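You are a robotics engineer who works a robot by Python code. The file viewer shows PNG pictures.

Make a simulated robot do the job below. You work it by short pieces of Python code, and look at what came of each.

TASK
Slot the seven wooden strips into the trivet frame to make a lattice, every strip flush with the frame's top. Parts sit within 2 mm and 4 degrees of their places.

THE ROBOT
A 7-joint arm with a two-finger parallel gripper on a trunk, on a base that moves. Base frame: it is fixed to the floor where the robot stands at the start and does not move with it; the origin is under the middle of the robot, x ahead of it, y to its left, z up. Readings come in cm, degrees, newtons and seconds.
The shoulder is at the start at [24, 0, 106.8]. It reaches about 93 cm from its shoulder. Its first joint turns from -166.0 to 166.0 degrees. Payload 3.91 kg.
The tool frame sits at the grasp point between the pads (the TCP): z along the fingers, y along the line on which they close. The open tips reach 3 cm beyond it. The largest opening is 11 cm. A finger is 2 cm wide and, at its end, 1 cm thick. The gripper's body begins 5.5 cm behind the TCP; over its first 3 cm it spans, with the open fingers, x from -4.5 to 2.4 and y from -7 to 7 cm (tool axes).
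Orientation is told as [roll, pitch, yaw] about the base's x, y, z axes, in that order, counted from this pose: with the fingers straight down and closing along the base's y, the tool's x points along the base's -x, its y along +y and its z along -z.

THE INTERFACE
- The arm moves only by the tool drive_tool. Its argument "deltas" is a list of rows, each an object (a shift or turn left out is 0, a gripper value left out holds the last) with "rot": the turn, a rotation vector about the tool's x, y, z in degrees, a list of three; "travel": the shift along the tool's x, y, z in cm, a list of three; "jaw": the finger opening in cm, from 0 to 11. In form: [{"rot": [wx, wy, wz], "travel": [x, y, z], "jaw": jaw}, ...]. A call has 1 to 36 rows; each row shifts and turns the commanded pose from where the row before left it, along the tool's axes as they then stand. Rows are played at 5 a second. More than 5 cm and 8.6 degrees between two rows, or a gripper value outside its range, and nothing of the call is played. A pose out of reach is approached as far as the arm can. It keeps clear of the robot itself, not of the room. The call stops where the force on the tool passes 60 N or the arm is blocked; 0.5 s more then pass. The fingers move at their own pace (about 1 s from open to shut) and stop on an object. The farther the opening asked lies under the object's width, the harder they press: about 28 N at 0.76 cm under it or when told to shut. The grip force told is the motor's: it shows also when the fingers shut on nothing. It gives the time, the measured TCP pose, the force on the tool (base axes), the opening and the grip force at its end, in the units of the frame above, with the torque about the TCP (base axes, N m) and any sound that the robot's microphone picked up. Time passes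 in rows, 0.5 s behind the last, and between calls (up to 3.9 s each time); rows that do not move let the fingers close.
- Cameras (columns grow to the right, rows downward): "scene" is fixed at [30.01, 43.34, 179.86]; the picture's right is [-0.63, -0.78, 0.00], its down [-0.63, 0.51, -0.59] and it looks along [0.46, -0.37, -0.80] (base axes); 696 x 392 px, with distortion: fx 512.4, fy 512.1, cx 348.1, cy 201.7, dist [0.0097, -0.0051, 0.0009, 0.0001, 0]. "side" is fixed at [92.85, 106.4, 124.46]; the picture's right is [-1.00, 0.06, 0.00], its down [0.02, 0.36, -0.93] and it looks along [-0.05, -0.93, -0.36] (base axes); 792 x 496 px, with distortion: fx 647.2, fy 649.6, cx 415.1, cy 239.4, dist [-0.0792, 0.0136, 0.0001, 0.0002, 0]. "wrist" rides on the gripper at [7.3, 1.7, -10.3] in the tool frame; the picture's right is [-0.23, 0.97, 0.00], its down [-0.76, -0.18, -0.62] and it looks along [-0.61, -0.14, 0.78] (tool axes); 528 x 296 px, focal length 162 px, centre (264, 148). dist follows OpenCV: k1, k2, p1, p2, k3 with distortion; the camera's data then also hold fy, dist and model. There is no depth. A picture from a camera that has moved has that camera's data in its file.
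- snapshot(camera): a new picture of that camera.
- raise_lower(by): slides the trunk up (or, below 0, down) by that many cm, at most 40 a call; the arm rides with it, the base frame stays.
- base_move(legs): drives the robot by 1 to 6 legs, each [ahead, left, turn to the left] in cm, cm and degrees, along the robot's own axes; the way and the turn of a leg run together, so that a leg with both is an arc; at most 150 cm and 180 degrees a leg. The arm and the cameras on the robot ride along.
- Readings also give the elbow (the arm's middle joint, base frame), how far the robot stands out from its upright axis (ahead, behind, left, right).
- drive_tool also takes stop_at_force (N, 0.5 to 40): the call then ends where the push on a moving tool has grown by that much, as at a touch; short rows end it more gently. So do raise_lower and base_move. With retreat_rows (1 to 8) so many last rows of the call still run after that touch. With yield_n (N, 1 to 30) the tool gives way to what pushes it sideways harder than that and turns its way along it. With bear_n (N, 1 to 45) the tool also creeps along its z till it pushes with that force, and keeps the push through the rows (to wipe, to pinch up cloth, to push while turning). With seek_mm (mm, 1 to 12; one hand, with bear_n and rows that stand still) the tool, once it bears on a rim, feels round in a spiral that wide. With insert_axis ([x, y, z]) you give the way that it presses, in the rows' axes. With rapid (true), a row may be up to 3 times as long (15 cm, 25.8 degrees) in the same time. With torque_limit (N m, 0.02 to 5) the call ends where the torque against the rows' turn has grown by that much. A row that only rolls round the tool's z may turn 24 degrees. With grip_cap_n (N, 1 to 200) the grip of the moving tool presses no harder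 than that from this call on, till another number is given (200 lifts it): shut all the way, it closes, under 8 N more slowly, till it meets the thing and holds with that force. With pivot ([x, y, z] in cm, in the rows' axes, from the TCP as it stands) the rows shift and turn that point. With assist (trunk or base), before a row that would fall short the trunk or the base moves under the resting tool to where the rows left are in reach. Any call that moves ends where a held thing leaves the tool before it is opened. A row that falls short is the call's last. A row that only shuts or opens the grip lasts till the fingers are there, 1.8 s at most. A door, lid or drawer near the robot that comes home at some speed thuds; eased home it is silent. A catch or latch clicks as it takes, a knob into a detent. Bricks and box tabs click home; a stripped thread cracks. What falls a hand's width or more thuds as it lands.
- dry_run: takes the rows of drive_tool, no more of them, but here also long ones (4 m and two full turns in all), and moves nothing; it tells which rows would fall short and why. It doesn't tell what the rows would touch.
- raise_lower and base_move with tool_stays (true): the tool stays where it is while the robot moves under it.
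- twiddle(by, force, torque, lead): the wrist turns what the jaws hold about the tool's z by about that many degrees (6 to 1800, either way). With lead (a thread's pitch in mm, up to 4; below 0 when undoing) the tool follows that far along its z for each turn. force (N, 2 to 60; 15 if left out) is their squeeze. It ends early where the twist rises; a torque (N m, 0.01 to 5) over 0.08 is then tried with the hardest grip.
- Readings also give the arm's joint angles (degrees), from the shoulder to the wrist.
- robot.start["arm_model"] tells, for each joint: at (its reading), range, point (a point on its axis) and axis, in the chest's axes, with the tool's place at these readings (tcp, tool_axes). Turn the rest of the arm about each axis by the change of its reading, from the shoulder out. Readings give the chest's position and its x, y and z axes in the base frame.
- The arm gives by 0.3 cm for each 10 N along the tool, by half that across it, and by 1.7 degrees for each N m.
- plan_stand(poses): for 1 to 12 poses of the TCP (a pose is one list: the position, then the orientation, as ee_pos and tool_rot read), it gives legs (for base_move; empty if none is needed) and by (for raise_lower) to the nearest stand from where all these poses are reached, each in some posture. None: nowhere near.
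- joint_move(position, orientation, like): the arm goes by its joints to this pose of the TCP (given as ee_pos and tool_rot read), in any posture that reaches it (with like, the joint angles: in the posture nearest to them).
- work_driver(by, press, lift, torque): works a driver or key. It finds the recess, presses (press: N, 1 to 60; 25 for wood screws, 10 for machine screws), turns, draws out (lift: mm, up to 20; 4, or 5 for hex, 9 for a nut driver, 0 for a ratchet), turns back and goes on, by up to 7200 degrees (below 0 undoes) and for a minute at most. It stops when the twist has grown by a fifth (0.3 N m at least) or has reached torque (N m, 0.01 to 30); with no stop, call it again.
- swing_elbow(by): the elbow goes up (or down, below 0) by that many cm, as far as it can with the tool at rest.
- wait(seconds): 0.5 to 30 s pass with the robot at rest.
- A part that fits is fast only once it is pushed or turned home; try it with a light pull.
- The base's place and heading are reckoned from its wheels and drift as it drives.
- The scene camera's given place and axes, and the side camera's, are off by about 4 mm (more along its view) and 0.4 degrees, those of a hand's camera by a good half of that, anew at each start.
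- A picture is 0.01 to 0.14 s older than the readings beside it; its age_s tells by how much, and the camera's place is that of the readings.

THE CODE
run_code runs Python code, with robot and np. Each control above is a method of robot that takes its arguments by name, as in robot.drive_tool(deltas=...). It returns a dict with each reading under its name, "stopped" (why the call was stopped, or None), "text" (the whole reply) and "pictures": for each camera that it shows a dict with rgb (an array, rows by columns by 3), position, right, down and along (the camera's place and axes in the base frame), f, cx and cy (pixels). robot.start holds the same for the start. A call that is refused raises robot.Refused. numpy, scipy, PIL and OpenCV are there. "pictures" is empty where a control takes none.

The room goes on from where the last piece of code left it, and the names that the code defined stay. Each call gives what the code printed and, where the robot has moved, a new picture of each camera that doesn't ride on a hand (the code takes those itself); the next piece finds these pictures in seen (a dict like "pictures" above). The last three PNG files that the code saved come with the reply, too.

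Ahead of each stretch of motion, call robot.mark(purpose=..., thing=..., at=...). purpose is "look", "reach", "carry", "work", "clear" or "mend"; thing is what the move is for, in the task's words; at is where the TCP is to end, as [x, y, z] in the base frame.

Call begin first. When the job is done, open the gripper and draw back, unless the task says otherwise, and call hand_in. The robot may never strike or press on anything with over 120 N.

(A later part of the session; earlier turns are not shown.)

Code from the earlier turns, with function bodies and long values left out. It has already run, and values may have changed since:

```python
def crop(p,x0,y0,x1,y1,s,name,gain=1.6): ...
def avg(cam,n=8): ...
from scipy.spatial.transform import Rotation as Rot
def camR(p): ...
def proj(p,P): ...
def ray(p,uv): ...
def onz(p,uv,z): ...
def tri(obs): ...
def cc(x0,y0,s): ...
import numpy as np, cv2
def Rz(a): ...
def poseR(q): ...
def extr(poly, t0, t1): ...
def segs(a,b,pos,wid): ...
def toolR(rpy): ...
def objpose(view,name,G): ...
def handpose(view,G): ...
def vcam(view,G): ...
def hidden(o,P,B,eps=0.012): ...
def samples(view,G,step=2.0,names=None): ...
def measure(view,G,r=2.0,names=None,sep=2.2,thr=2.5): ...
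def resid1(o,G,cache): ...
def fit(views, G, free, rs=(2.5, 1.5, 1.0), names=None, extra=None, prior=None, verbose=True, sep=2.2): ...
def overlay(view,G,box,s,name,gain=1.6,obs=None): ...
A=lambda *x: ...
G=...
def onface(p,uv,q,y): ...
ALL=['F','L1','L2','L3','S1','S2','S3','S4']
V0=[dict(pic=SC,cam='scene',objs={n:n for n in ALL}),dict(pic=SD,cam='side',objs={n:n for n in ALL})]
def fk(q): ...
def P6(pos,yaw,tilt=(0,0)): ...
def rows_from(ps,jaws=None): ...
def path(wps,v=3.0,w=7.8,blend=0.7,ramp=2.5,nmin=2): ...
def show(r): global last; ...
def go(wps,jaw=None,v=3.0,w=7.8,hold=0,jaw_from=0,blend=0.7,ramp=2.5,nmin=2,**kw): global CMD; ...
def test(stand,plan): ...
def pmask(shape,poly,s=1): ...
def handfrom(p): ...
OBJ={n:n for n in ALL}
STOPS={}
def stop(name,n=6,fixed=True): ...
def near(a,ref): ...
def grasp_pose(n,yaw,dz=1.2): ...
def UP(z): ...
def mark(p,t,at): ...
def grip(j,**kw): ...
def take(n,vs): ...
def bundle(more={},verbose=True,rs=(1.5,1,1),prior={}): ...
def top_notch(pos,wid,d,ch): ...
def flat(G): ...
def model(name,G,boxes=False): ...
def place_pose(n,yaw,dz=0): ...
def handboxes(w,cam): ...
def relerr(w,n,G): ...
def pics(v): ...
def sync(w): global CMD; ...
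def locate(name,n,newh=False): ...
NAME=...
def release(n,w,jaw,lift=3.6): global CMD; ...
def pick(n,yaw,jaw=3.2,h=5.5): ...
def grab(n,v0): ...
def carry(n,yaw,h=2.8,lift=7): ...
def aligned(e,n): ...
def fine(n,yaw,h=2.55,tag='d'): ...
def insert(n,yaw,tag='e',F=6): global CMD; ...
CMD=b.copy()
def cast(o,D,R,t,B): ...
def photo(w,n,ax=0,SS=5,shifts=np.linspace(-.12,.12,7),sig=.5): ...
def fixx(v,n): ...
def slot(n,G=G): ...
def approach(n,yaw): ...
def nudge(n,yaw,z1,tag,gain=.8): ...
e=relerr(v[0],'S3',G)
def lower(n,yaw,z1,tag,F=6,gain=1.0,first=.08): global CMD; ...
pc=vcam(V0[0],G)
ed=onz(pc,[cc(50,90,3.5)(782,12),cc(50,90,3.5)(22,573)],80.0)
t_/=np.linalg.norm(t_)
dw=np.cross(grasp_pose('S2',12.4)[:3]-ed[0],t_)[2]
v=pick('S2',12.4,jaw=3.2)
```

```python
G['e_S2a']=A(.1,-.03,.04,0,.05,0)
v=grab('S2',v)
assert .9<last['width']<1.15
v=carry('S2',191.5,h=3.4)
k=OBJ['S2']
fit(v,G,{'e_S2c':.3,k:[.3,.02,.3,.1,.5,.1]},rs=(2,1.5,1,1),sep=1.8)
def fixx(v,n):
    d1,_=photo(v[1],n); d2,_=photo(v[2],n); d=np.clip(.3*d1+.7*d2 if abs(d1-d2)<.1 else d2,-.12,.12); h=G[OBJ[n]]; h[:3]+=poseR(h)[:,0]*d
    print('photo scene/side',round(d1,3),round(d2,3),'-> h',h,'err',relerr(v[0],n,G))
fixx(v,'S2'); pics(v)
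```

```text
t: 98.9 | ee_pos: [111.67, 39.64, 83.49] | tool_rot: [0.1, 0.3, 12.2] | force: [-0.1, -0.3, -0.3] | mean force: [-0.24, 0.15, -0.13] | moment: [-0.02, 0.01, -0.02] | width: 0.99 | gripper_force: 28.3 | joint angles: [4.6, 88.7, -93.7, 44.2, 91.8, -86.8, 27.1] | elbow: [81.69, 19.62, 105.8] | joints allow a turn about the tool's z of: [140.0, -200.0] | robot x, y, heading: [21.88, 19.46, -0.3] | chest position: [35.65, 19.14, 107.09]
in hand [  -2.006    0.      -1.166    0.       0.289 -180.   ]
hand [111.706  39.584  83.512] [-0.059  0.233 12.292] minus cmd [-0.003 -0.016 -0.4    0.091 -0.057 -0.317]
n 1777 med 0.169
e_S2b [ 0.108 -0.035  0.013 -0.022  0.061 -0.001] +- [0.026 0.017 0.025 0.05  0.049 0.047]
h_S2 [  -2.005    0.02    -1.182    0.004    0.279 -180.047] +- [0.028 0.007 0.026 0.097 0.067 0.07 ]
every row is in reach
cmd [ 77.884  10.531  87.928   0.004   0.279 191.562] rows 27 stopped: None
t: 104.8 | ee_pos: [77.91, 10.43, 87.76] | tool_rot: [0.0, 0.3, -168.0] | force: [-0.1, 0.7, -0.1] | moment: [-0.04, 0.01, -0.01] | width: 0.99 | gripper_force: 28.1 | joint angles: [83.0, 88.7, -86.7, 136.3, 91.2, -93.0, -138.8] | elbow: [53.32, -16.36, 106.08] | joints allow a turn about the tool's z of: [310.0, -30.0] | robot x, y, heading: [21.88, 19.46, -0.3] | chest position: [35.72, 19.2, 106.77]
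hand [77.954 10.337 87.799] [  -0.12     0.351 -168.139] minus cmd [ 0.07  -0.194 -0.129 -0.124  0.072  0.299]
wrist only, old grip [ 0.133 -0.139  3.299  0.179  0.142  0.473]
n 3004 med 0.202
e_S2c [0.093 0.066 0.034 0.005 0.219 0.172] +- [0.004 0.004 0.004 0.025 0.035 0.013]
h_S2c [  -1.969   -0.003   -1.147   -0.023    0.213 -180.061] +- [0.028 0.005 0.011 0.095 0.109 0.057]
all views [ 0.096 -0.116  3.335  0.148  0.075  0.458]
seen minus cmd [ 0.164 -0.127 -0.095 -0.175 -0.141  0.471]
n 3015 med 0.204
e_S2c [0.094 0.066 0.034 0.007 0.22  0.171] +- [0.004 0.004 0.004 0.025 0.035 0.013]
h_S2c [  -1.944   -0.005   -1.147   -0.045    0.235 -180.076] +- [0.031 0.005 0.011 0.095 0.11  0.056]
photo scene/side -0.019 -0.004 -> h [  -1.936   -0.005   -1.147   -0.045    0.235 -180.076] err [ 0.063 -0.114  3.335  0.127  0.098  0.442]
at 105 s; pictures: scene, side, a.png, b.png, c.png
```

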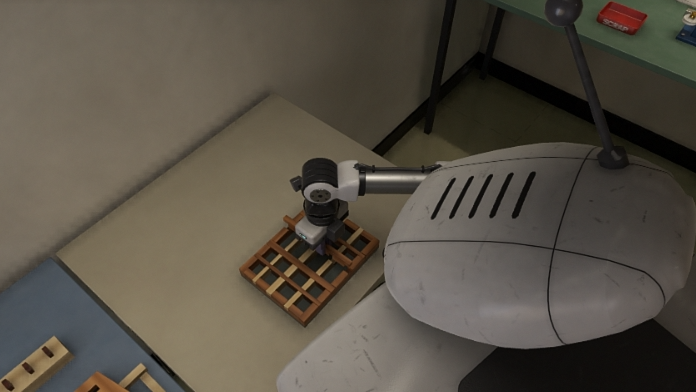

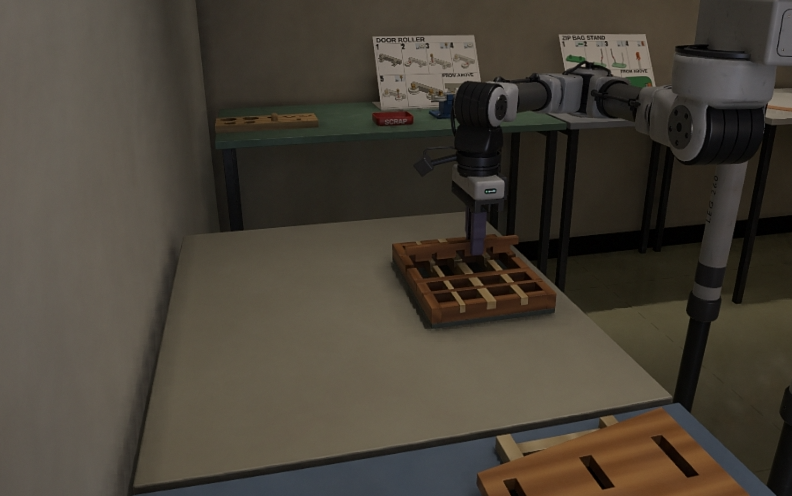

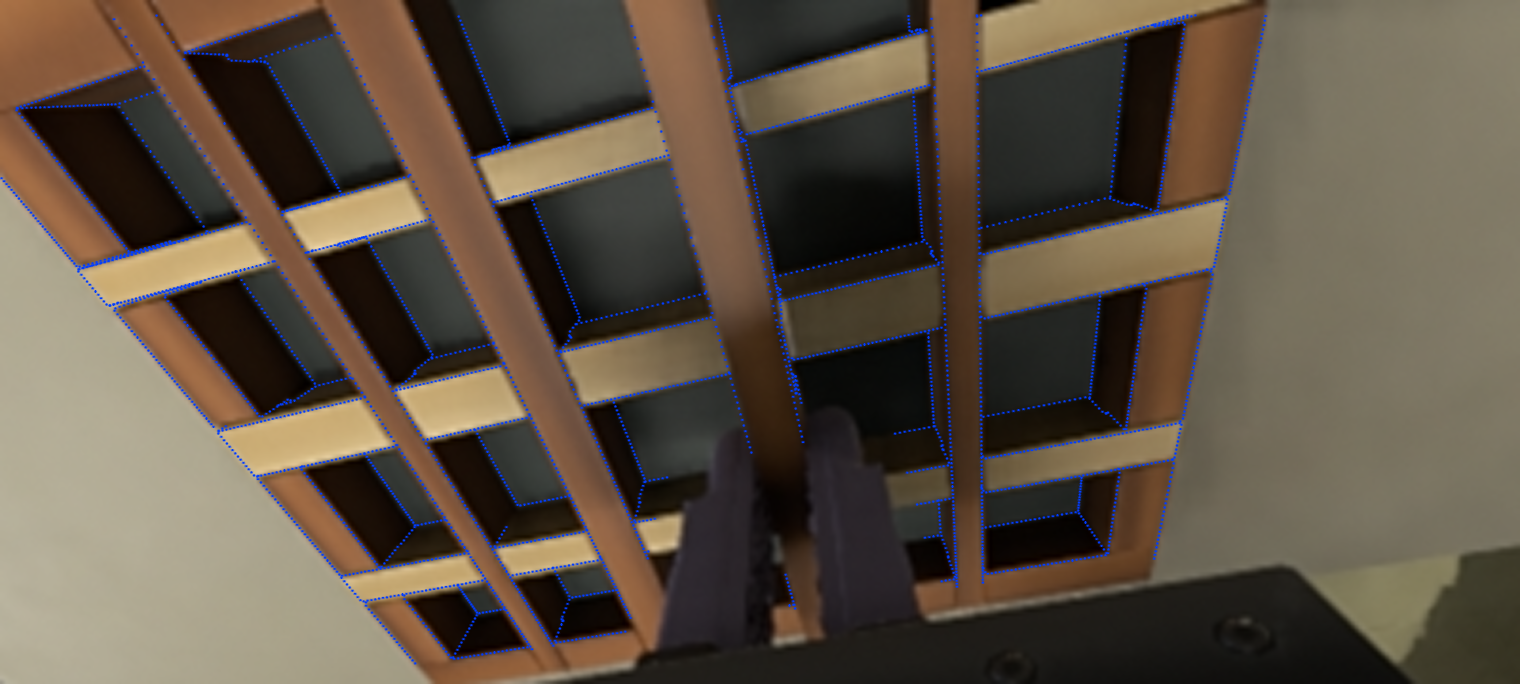

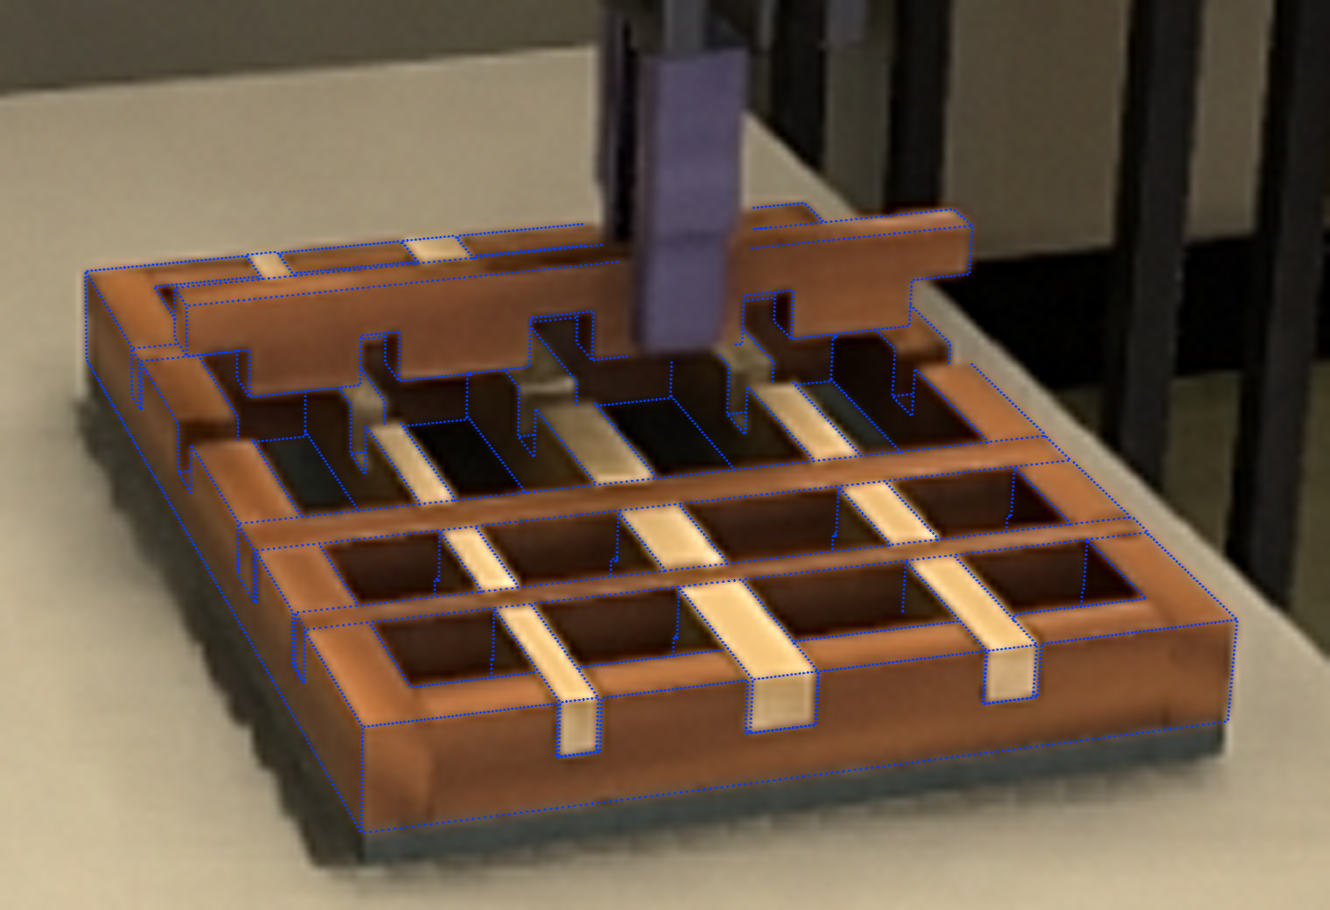

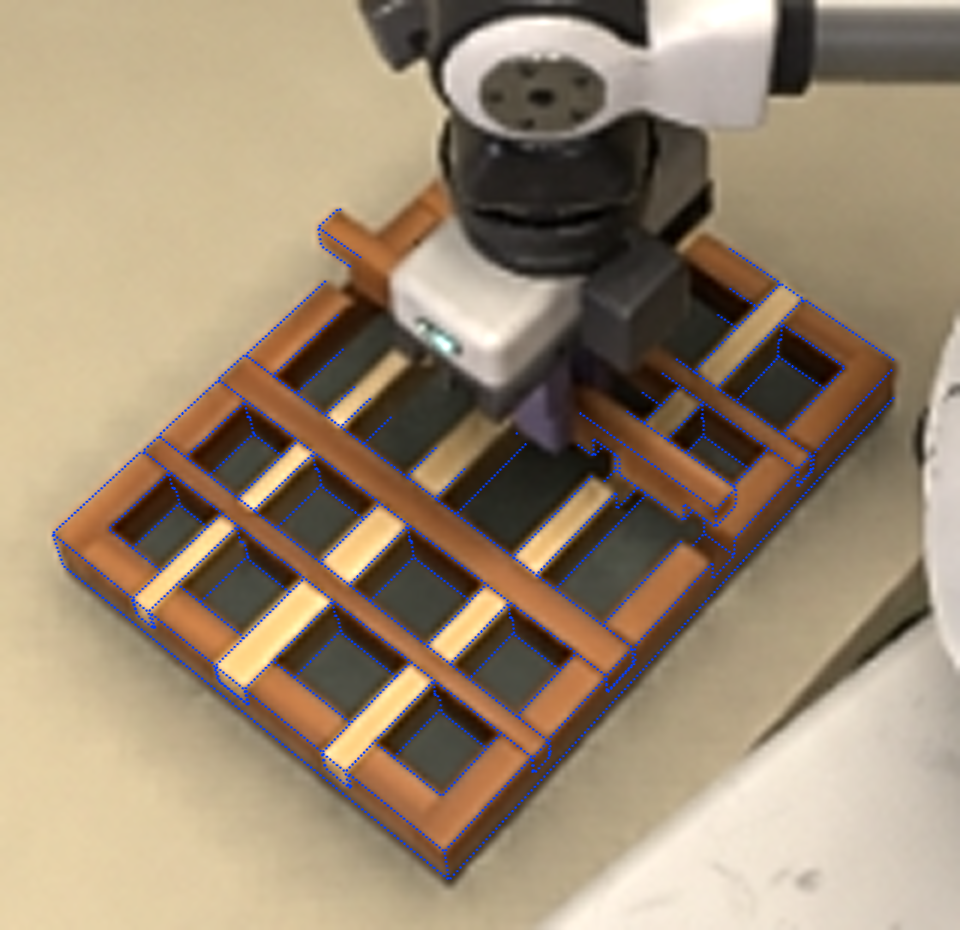

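```python
vv=v+[STOPS['S3c'][0],STOPS['S3f'][0],STOPS['S2a'][2]]
fr={'e_S2c':.3,'e_S3c':.3,'e_S3f':.3}; fr.update({'p_'+n:[.03,.03,.02,.3,.05,.15] for n in('L1','L2','L3','S1','S3','S4')})
fit(vv,G,fr,rs=(1,1),sep=1.8,verbose=['e_S2c'])
for n in ALL[1:]: print(n,relerr(v[0],n,G))
sync(v[0])
v=approach('S2',191.5)
overlay(v[2],G,(380,205,570,335),7,'b.png',2.0)
```

```text
n 6625 med 0.169
e_S2c [ 0.069  0.102  0.047 -0.126  0.141  0.129] +- [0.006 0.009 0.005 0.042 0.036 0.019]
L1 [ 0.034  0.004  0.04  -0.511  0.027 -0.085]
L2 [ 0.017 -0.     0.027 -0.199 -0.031 -0.024]
L3 [ 0.022 -0.011  0.029 -0.379 -0.016 -0.047]
S1 [-0.042  0.019  0.011  0.217 -0.048  0.045]
S2 [ 0.047 -0.079  3.35  -0.02   0.047  0.4  ]
S3 [ 0.018  0.019  0.016  0.353 -0.005  0.033]
S4 [ 0.015  0.038  0.022 -0.004  0.074 -0.127]
cmd [ 77.957  10.52   87.044  -0.045   0.235 191.591] rows 2 stopped: None
t: 105.5 | ee_pos: [77.67, 10.62, 86.83] | tool_rot: [0.1, 0.3, -168.7] | force: [0.2, -1.0, -0.6] | moment: [0.05, 0.04, 0.02] | width: 0.99 | gripper_force: 28.3 | joint angles: [83.1, 88.1, -88.0, 136.8, 89.7, -92.6, -137.8] | elbow: [53.53, -16.28, 105.52] | joints allow a turn about the tool's z of: [310.0, -30.0] | robot x, y, heading: [21.88, 19.46, -0.3] | chest position: [35.71, 19.2, 106.77]
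hand [77.787 10.454 86.998] [   0.163    0.297 -168.746] minus cmd [-0.171 -0.065 -0.047  0.208  0.062 -0.337]
wrist only, old grip [-0.112  0.05   2.486 -0.189 -0.123 -0.282]
n 3010 med 0.171
e_S2d [ 0.046  0.103 -0.022  0.036 -0.054  0.056] +- [0.003 0.004 0.003 0.021 0.033 0.011]
h_S2d [  -1.965   -0.003   -1.136   -0.07     0.431 -180.058] +- [0.027 0.004 0.011 0.092 0.103 0.053]
all views [-0.083  0.046  2.496 -0.207  0.074 -0.264]
seen minus cmd [-0.124  0.038 -0.069  0.183  0.122 -0.281]
photo scene/side 0.01 0.013 -> h [  -1.977   -0.003   -1.136   -0.07     0.431 -180.058] err [-0.071  0.046  2.496 -0.207  0.074 -0.264]
stopped: None
t: 106.8 | ee_pos: [77.86, 10.55, 85.87] | tool_rot: [0.1, 0.3, -168.7] | force: [0.0, -0.3, 0.3] | moment: [0.06, -0.01, 0.05] | width: 0.99 | gripper_force: 27.3 | joint angles: [83.0, 87.3, -89.7, 136.7, 88.0, -92.0, -137.9] | elbow: [53.75, -16.16, 104.67] | joints allow a turn about the tool's z of: [310.0, -30.0] | robot x, y, heading: [21.88, 19.46, -0.3] | chest position: [35.71, 19.21, 106.77]
hand [77.859 10.528 85.844] [   0.024    0.281 -168.668] minus cmd [-0.023 -0.002 -0.053  0.01  -0.121 -0.136]
wrist only, old grip [ 0.028  0.049  1.424 -0.148  0.142 -0.26 ]
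n 3109 med 0.173
e_S2e [ 0.072  0.05   0.061 -0.051 -0.025 -0.017] +- [0.002 0.003 0.003 0.019 0.03  0.01 ]
h_S2e [  -1.979    0.      -1.122   -0.095    0.385 -180.058] +- [0.043 0.005 0.012 0.092 0.118 0.058]
all views [ 0.03   0.046  1.438 -0.174  0.09  -0.259]
seen minus cmd [ 0.05   0.048  0.008  0.066 -0.106 -0.153]
photo scene/side -0.038 0.019 -> h [  -1.981    0.      -1.122   -0.095    0.385 -180.058] err [ 0.031  0.046  1.438 -0.174  0.09  -0.259]
at 107 s; pictures: scene, side, b.png
```

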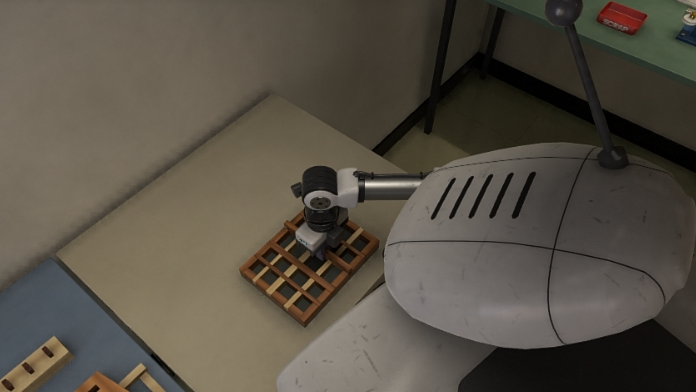

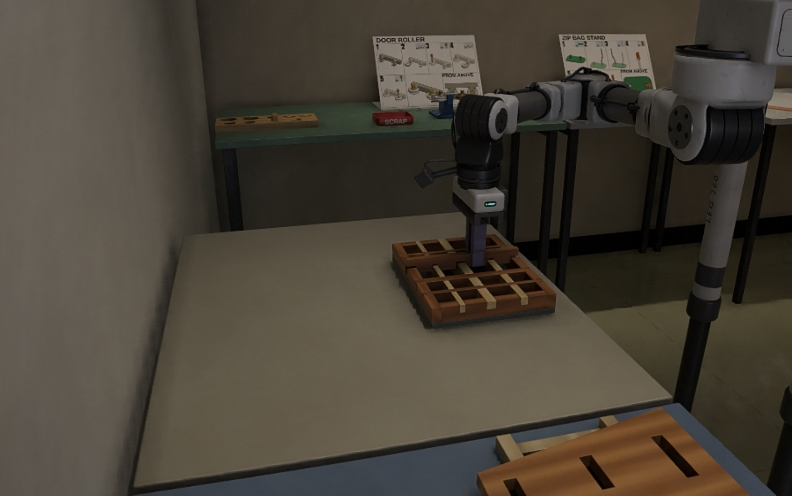

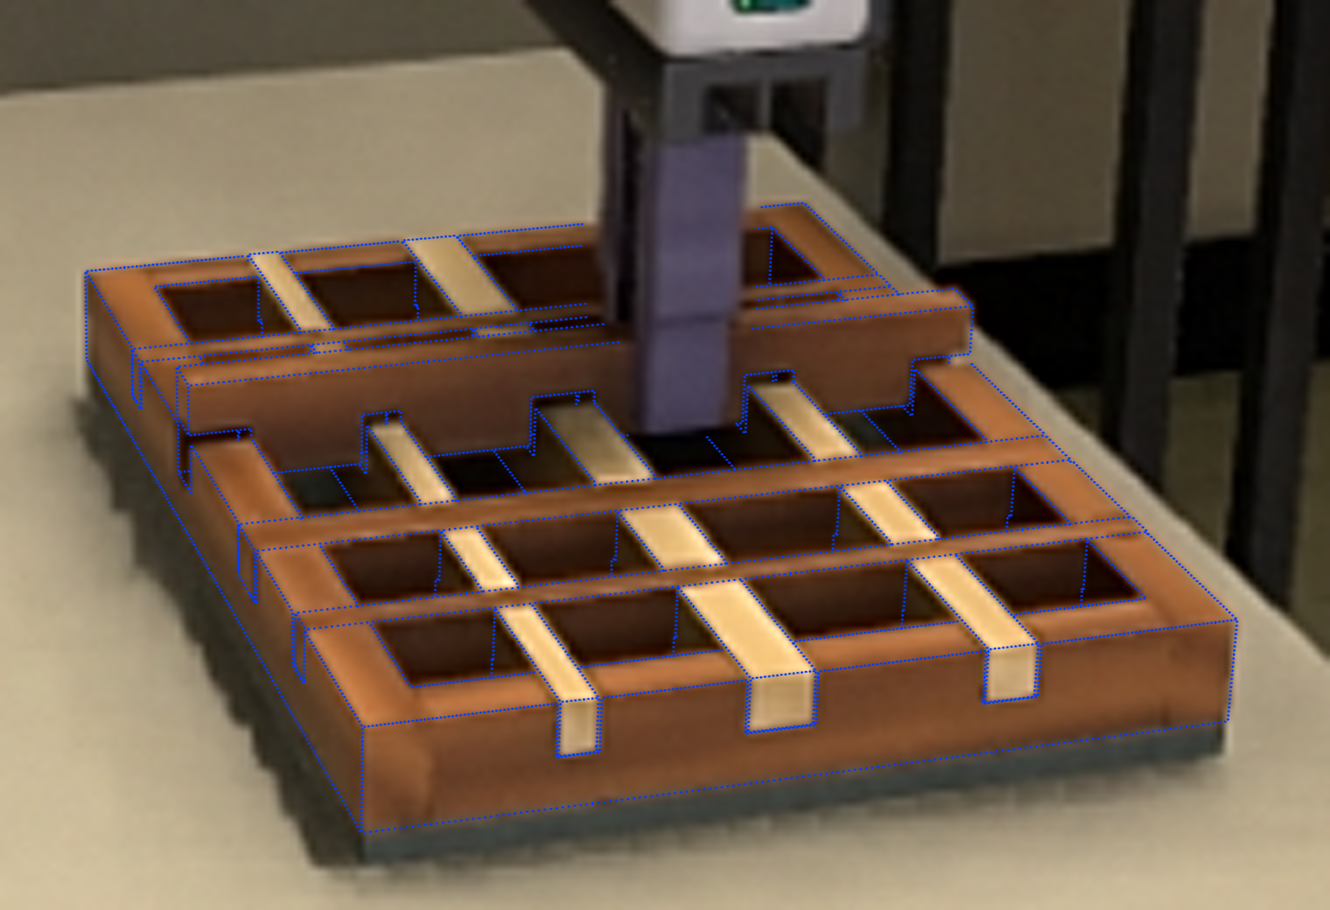

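```python
v=lower('S2',191.5,-.3,'f',F=8,gain=.7)
pics(v)
```

```text
stopped: stopped in row 7: the force on the tool changed by as much as was asked; the commanded pose now lies on the row's line, as far along as the tool got
t: 109.1 | ee_pos: [77.83, 10.59, 84.44] | tool_rot: [0.0, 0.7, -168.3] | force: [0.2, -0.2, 0.7] | moment: [-0.05, 0.06, 0.03] | width: 0.99 | gripper_force: 28.0 | joint angles: [83.4, 86.1, -91.8, 136.6, 85.7, -91.1, -138.7] | elbow: [53.25, -16.05, 104.16] | joints allow a turn about the tool's z of: [310.0, -30.0] | robot x, y, heading: [21.88, 19.46, -0.3] | chest position: [35.7, 19.21, 106.77] | stopped in row 7: the force on the tool changed by as much as was asked; the commanded pose now lies on the row's line, as far along as the tool got
hand [77.873 10.626 84.449] [  -0.154    0.519 -168.343] minus cmd [-0.043  0.092  0.285 -0.111  0.161  0.162]
wrist only, old grip [ 0.021  0.03   0.059 -0.023 -0.092  0.119]
n 3117 med 0.187
e_S2f [ 0.05  -0.082  0.07  -0.088  0.017  0.035] +- [0.002 0.003 0.003 0.016 0.029 0.009]
h_S2f [  -1.981    0.007   -1.144   -0.106    0.438 -180.074] +- [0.046 0.005 0.011 0.097 0.118 0.065]
all views [ 0.021  0.023  0.036 -0.033 -0.047  0.103]
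seen minus cmd [ 0.007  0.01   0.355 -0.029  0.127  0.197]
at 109 s; pictures: scene, side, a.png, b.png, c.png
```

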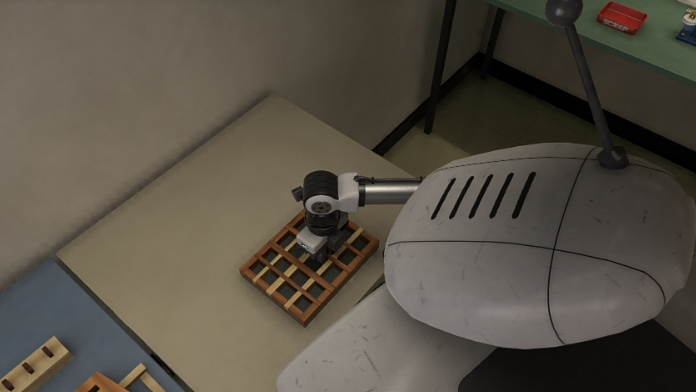

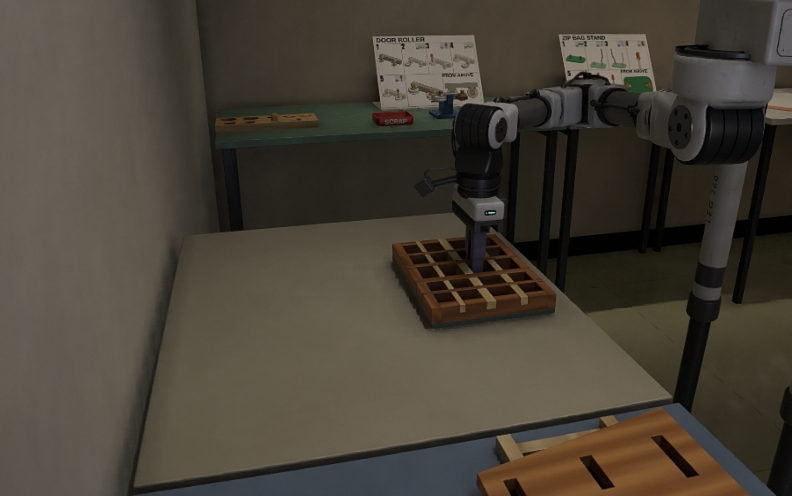

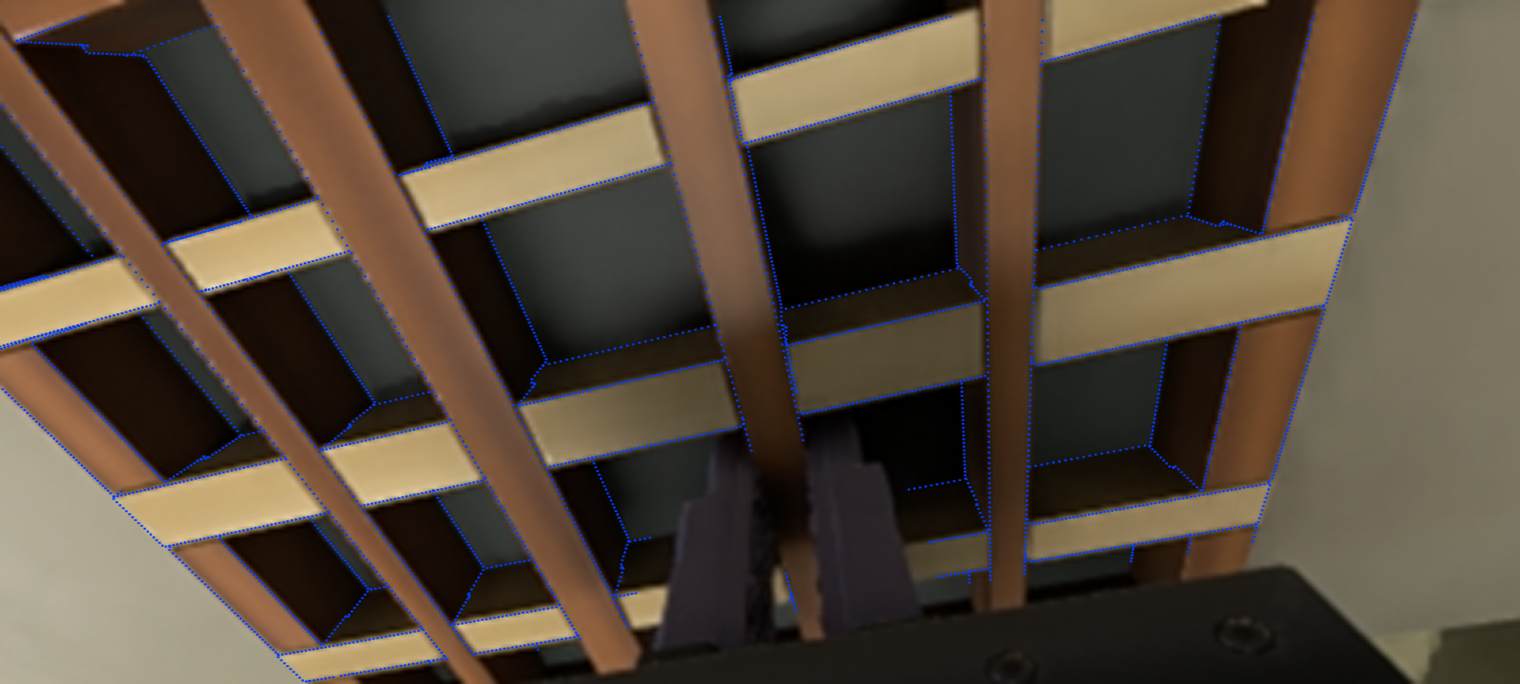

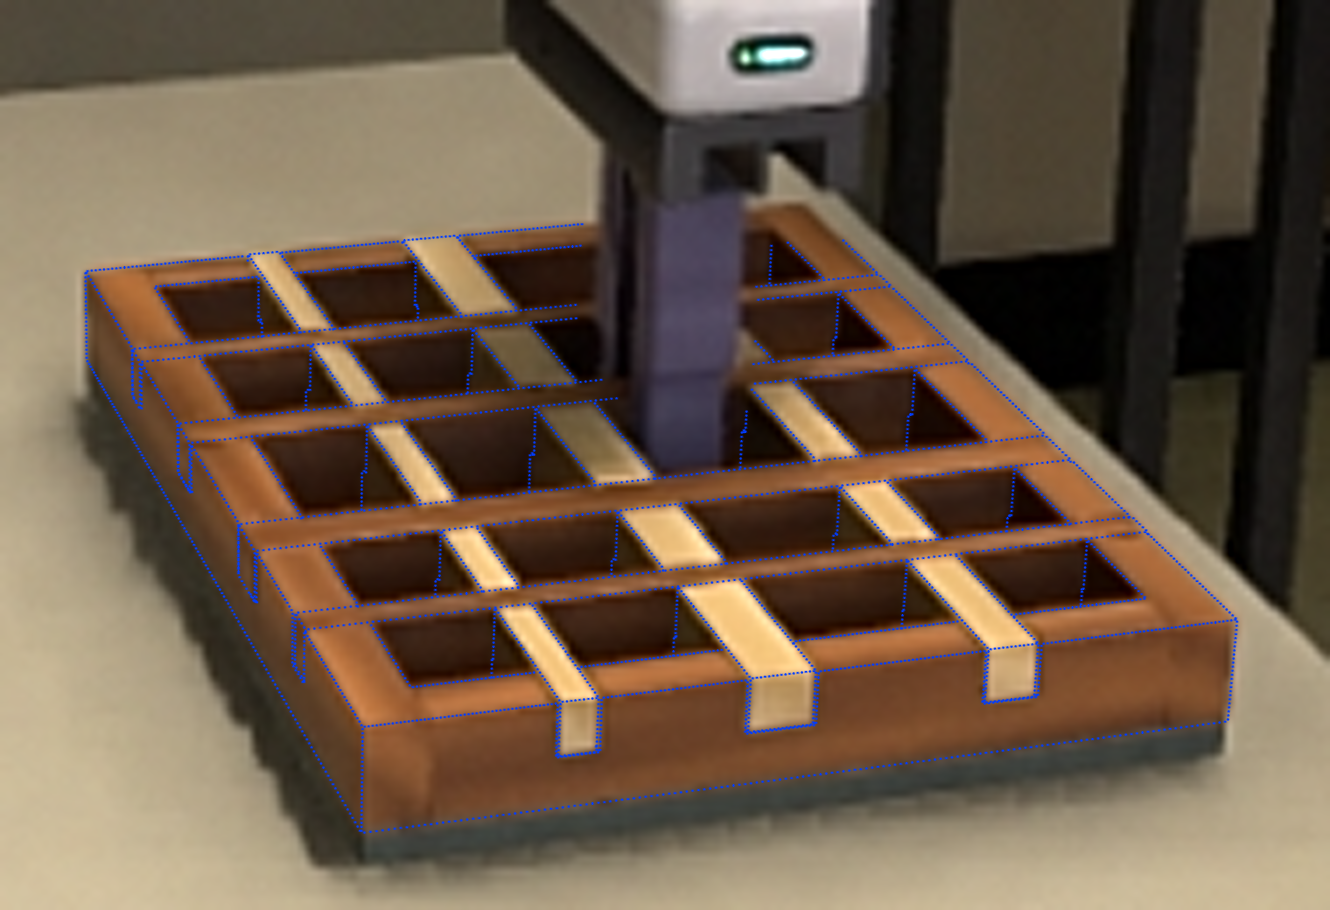

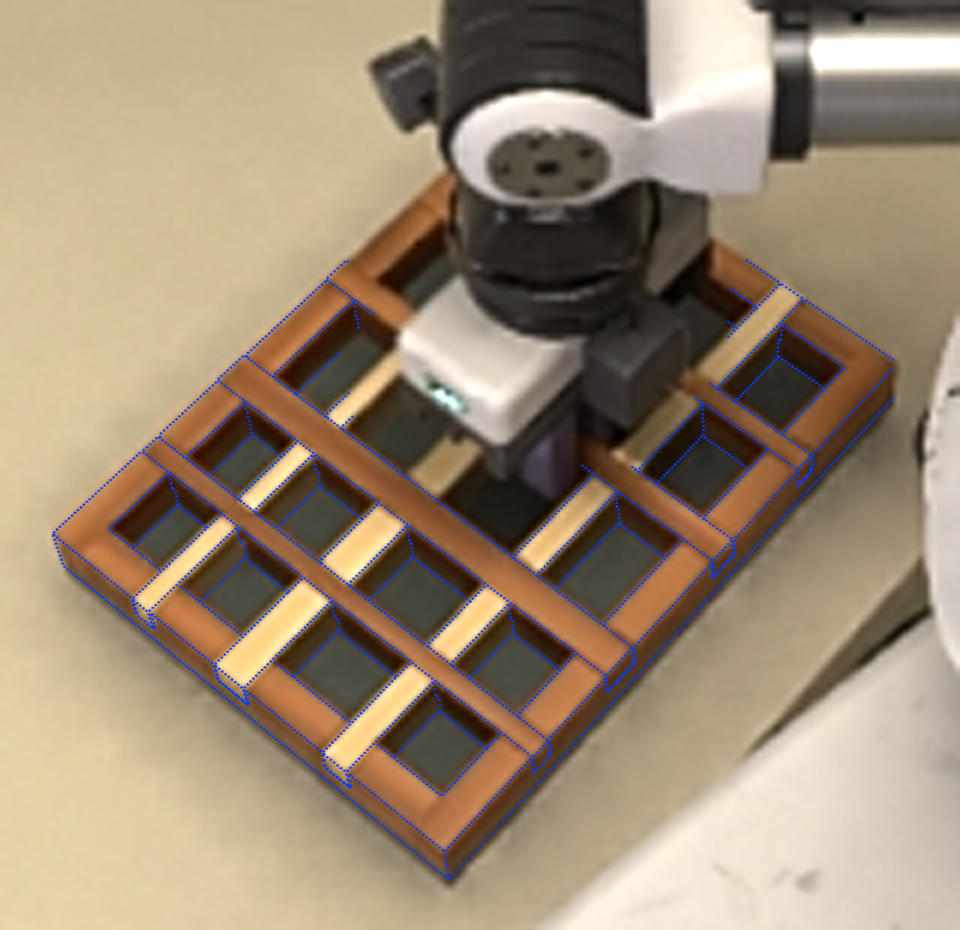

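```python
R,t=objpose(v[0],'S2',G); G['p_S2']=np.r_[t,Rot.from_matrix(R).as_euler('xyz',degrees=True)]; OBJ['S2']='p_S2'
end=P6([79,-6,101],191.5); ps=path([CMD,CMD+UP(7),end]); mark('clear',NAME['S2'],end)
rows=[dict(jaw=2.6)]+rows_from(ps,[11 if p[2]>90 else None for p in ps[:-1]])
print(robot.dry_run(deltas=rows)['text'])
r=robot.drive_tool(deltas=rows); CMD=end; print(r['stopped']); show(r)
v=locate('end',None)
fr={'e_end':.3,'F':[.2,.2,0,0,0,.5]}; fr.update({'p_'+n:[.1,.1,.2,.5,1,.5] for n in ALL[1:]})
F0=G['F'].copy(); fit(v,G,fr,rs=(1.5,1,1),sep=1.8,verbose=['F']); print('frame moved',G['F']-F0)
for n in ALL[1:]: print(n,relerr(v[0],n,G))
crop(v[0]['pic'],0,20,260,200,5,'a.png',1.3); crop(v[2]['pic'],380,225,570,335,7,'b.png',2.1); crop(v[1]['pic'],230,190,390,335,6,'c.png',1.8)
```

```text
every row is in reach
None
t: 112.5 | ee_pos: [78.92, -6.09, 100.62] | tool_rot: [0.0, 0.4, -168.3] | force: [-0.8, 0.1, 0.2] | moment: [0.01, 0.0, 0.01] | width: 10.96 | gripper_force: 0.1 | joint angles: [95.8, 97.0, -71.8, 116.2, 104.5, -102.6, -168.8] | elbow: [45.46, -16.46, 112.45] | joints allow a turn about the tool's z of: [130.0, 0.0] | robot x, y, heading: [21.88, 19.46, -0.3] | chest position: [35.63, 19.26, 106.82]
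hand [ 78.887  -6.247 100.754] [   0.015    0.279 -168.312] minus cmd [-0.113 -0.247 -0.246  0.015  0.279  0.188]
seen minus cmd [-0.015 -0.126 -0.198 -0.01   0.195  0.179]
n 2817 med 0.17
F [79.408 13.071 83.355  0.     0.    11.54 ] +- [0.005 0.007 0.    0.    0.    0.036]
frame moved [ 0.003 -0.018  0.     0.     0.     0.025]
L1 [ 0.011 -0.014  0.024 -0.421 -0.078  0.024]
L2 [ 0.01   0.009  0.019 -0.453 -0.084 -0.047]
L3 [ 0.012 -0.021  0.029  0.179 -0.033 -0.009]
S1 [-0.049  0.047  0.021  0.243 -0.145  0.065]
S2 [0.019 0.052 0.023 0.707 0.054 0.084]
S3 [ 0.014  0.039  0.024  0.521 -0.106  0.153]
S4 [ 0.02   0.046  0.019  0.595  0.046 -0.042]
at 113 s; pictures: scene, side, a.png, b.png, c.png
```

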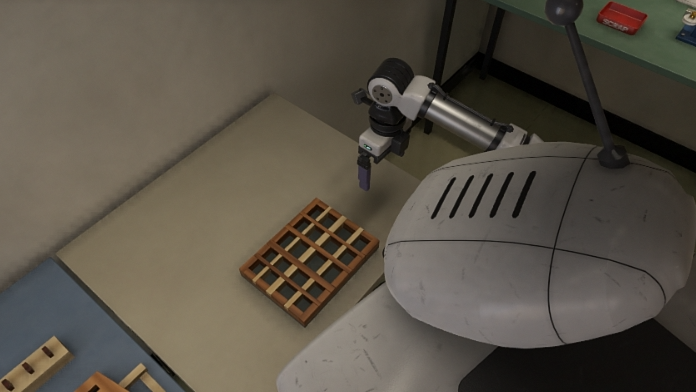

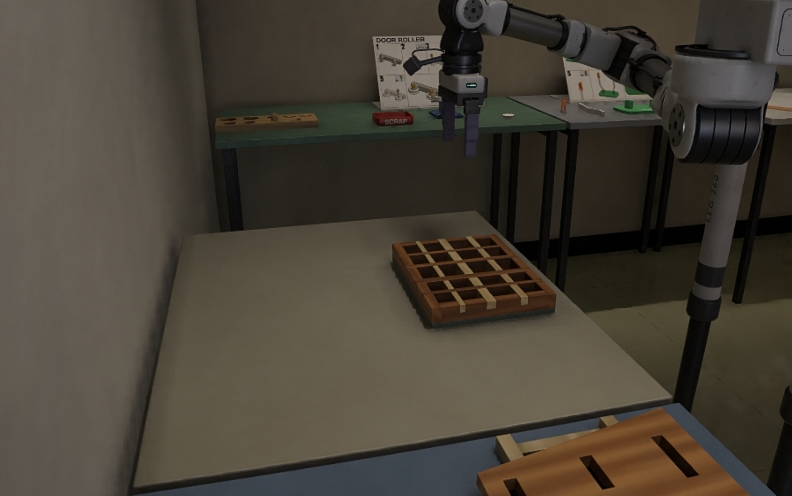

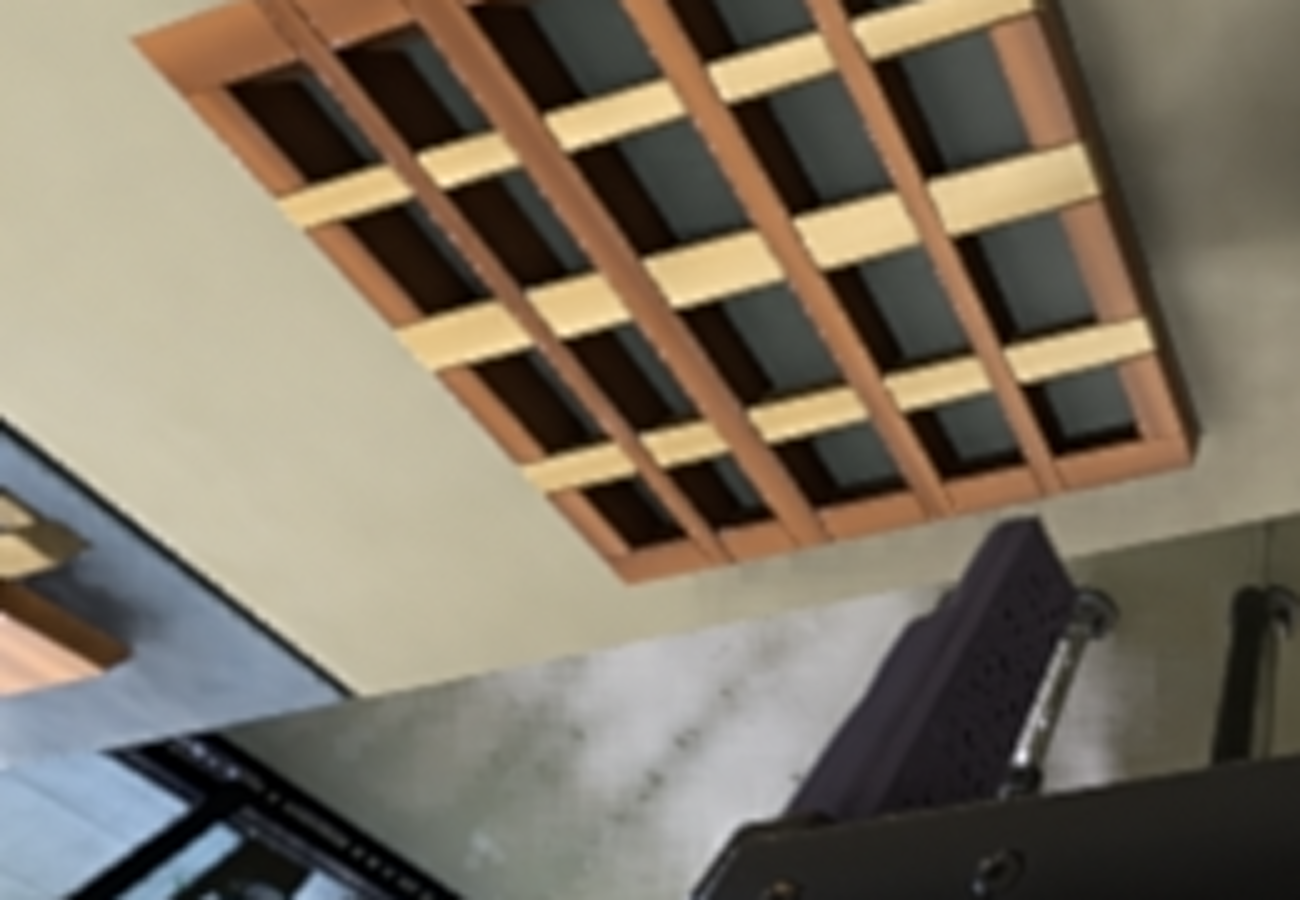

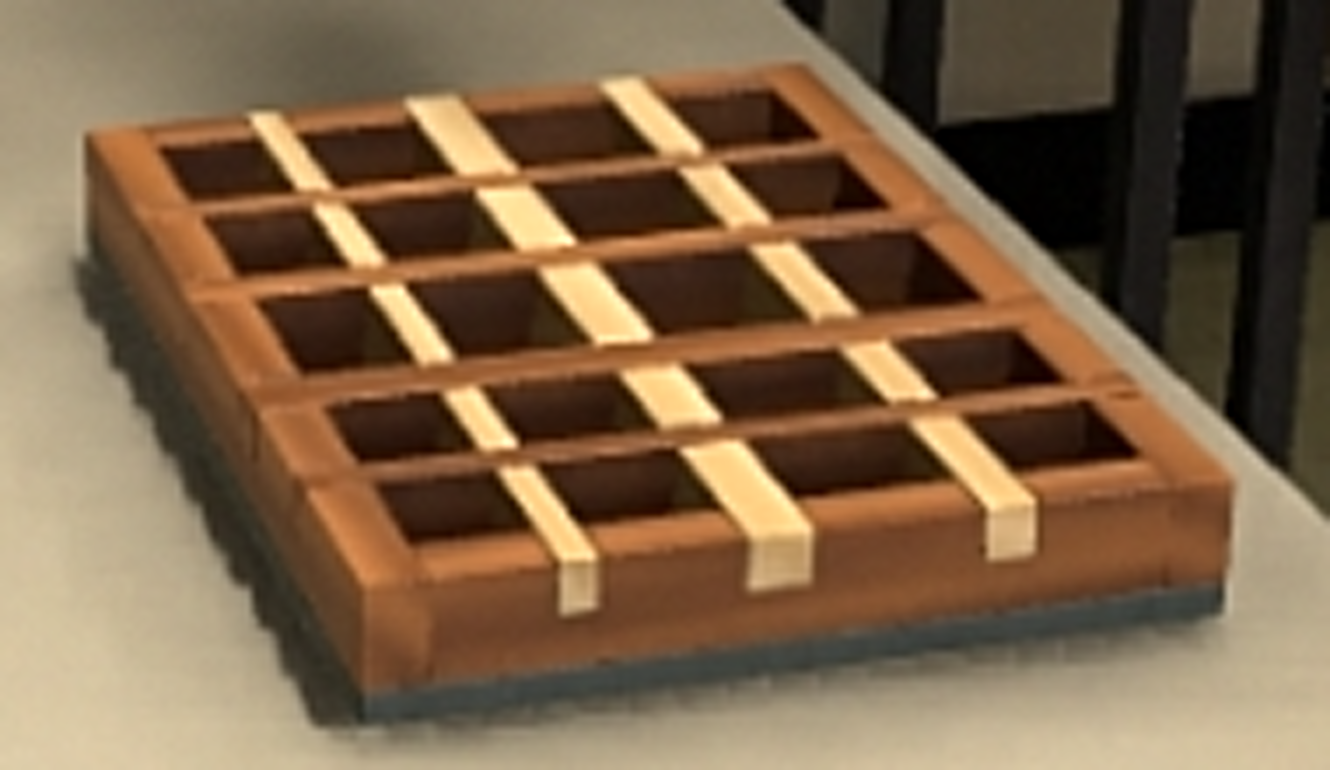

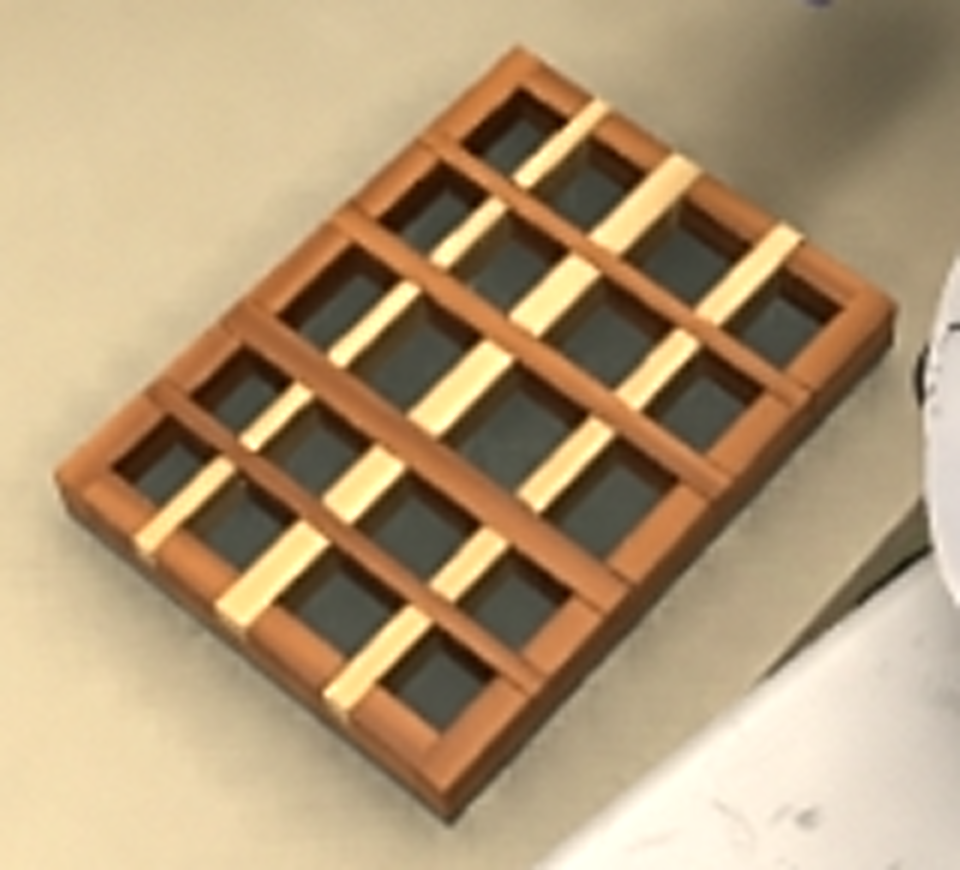

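Request:
hand_in()

```text
Handed in.
```

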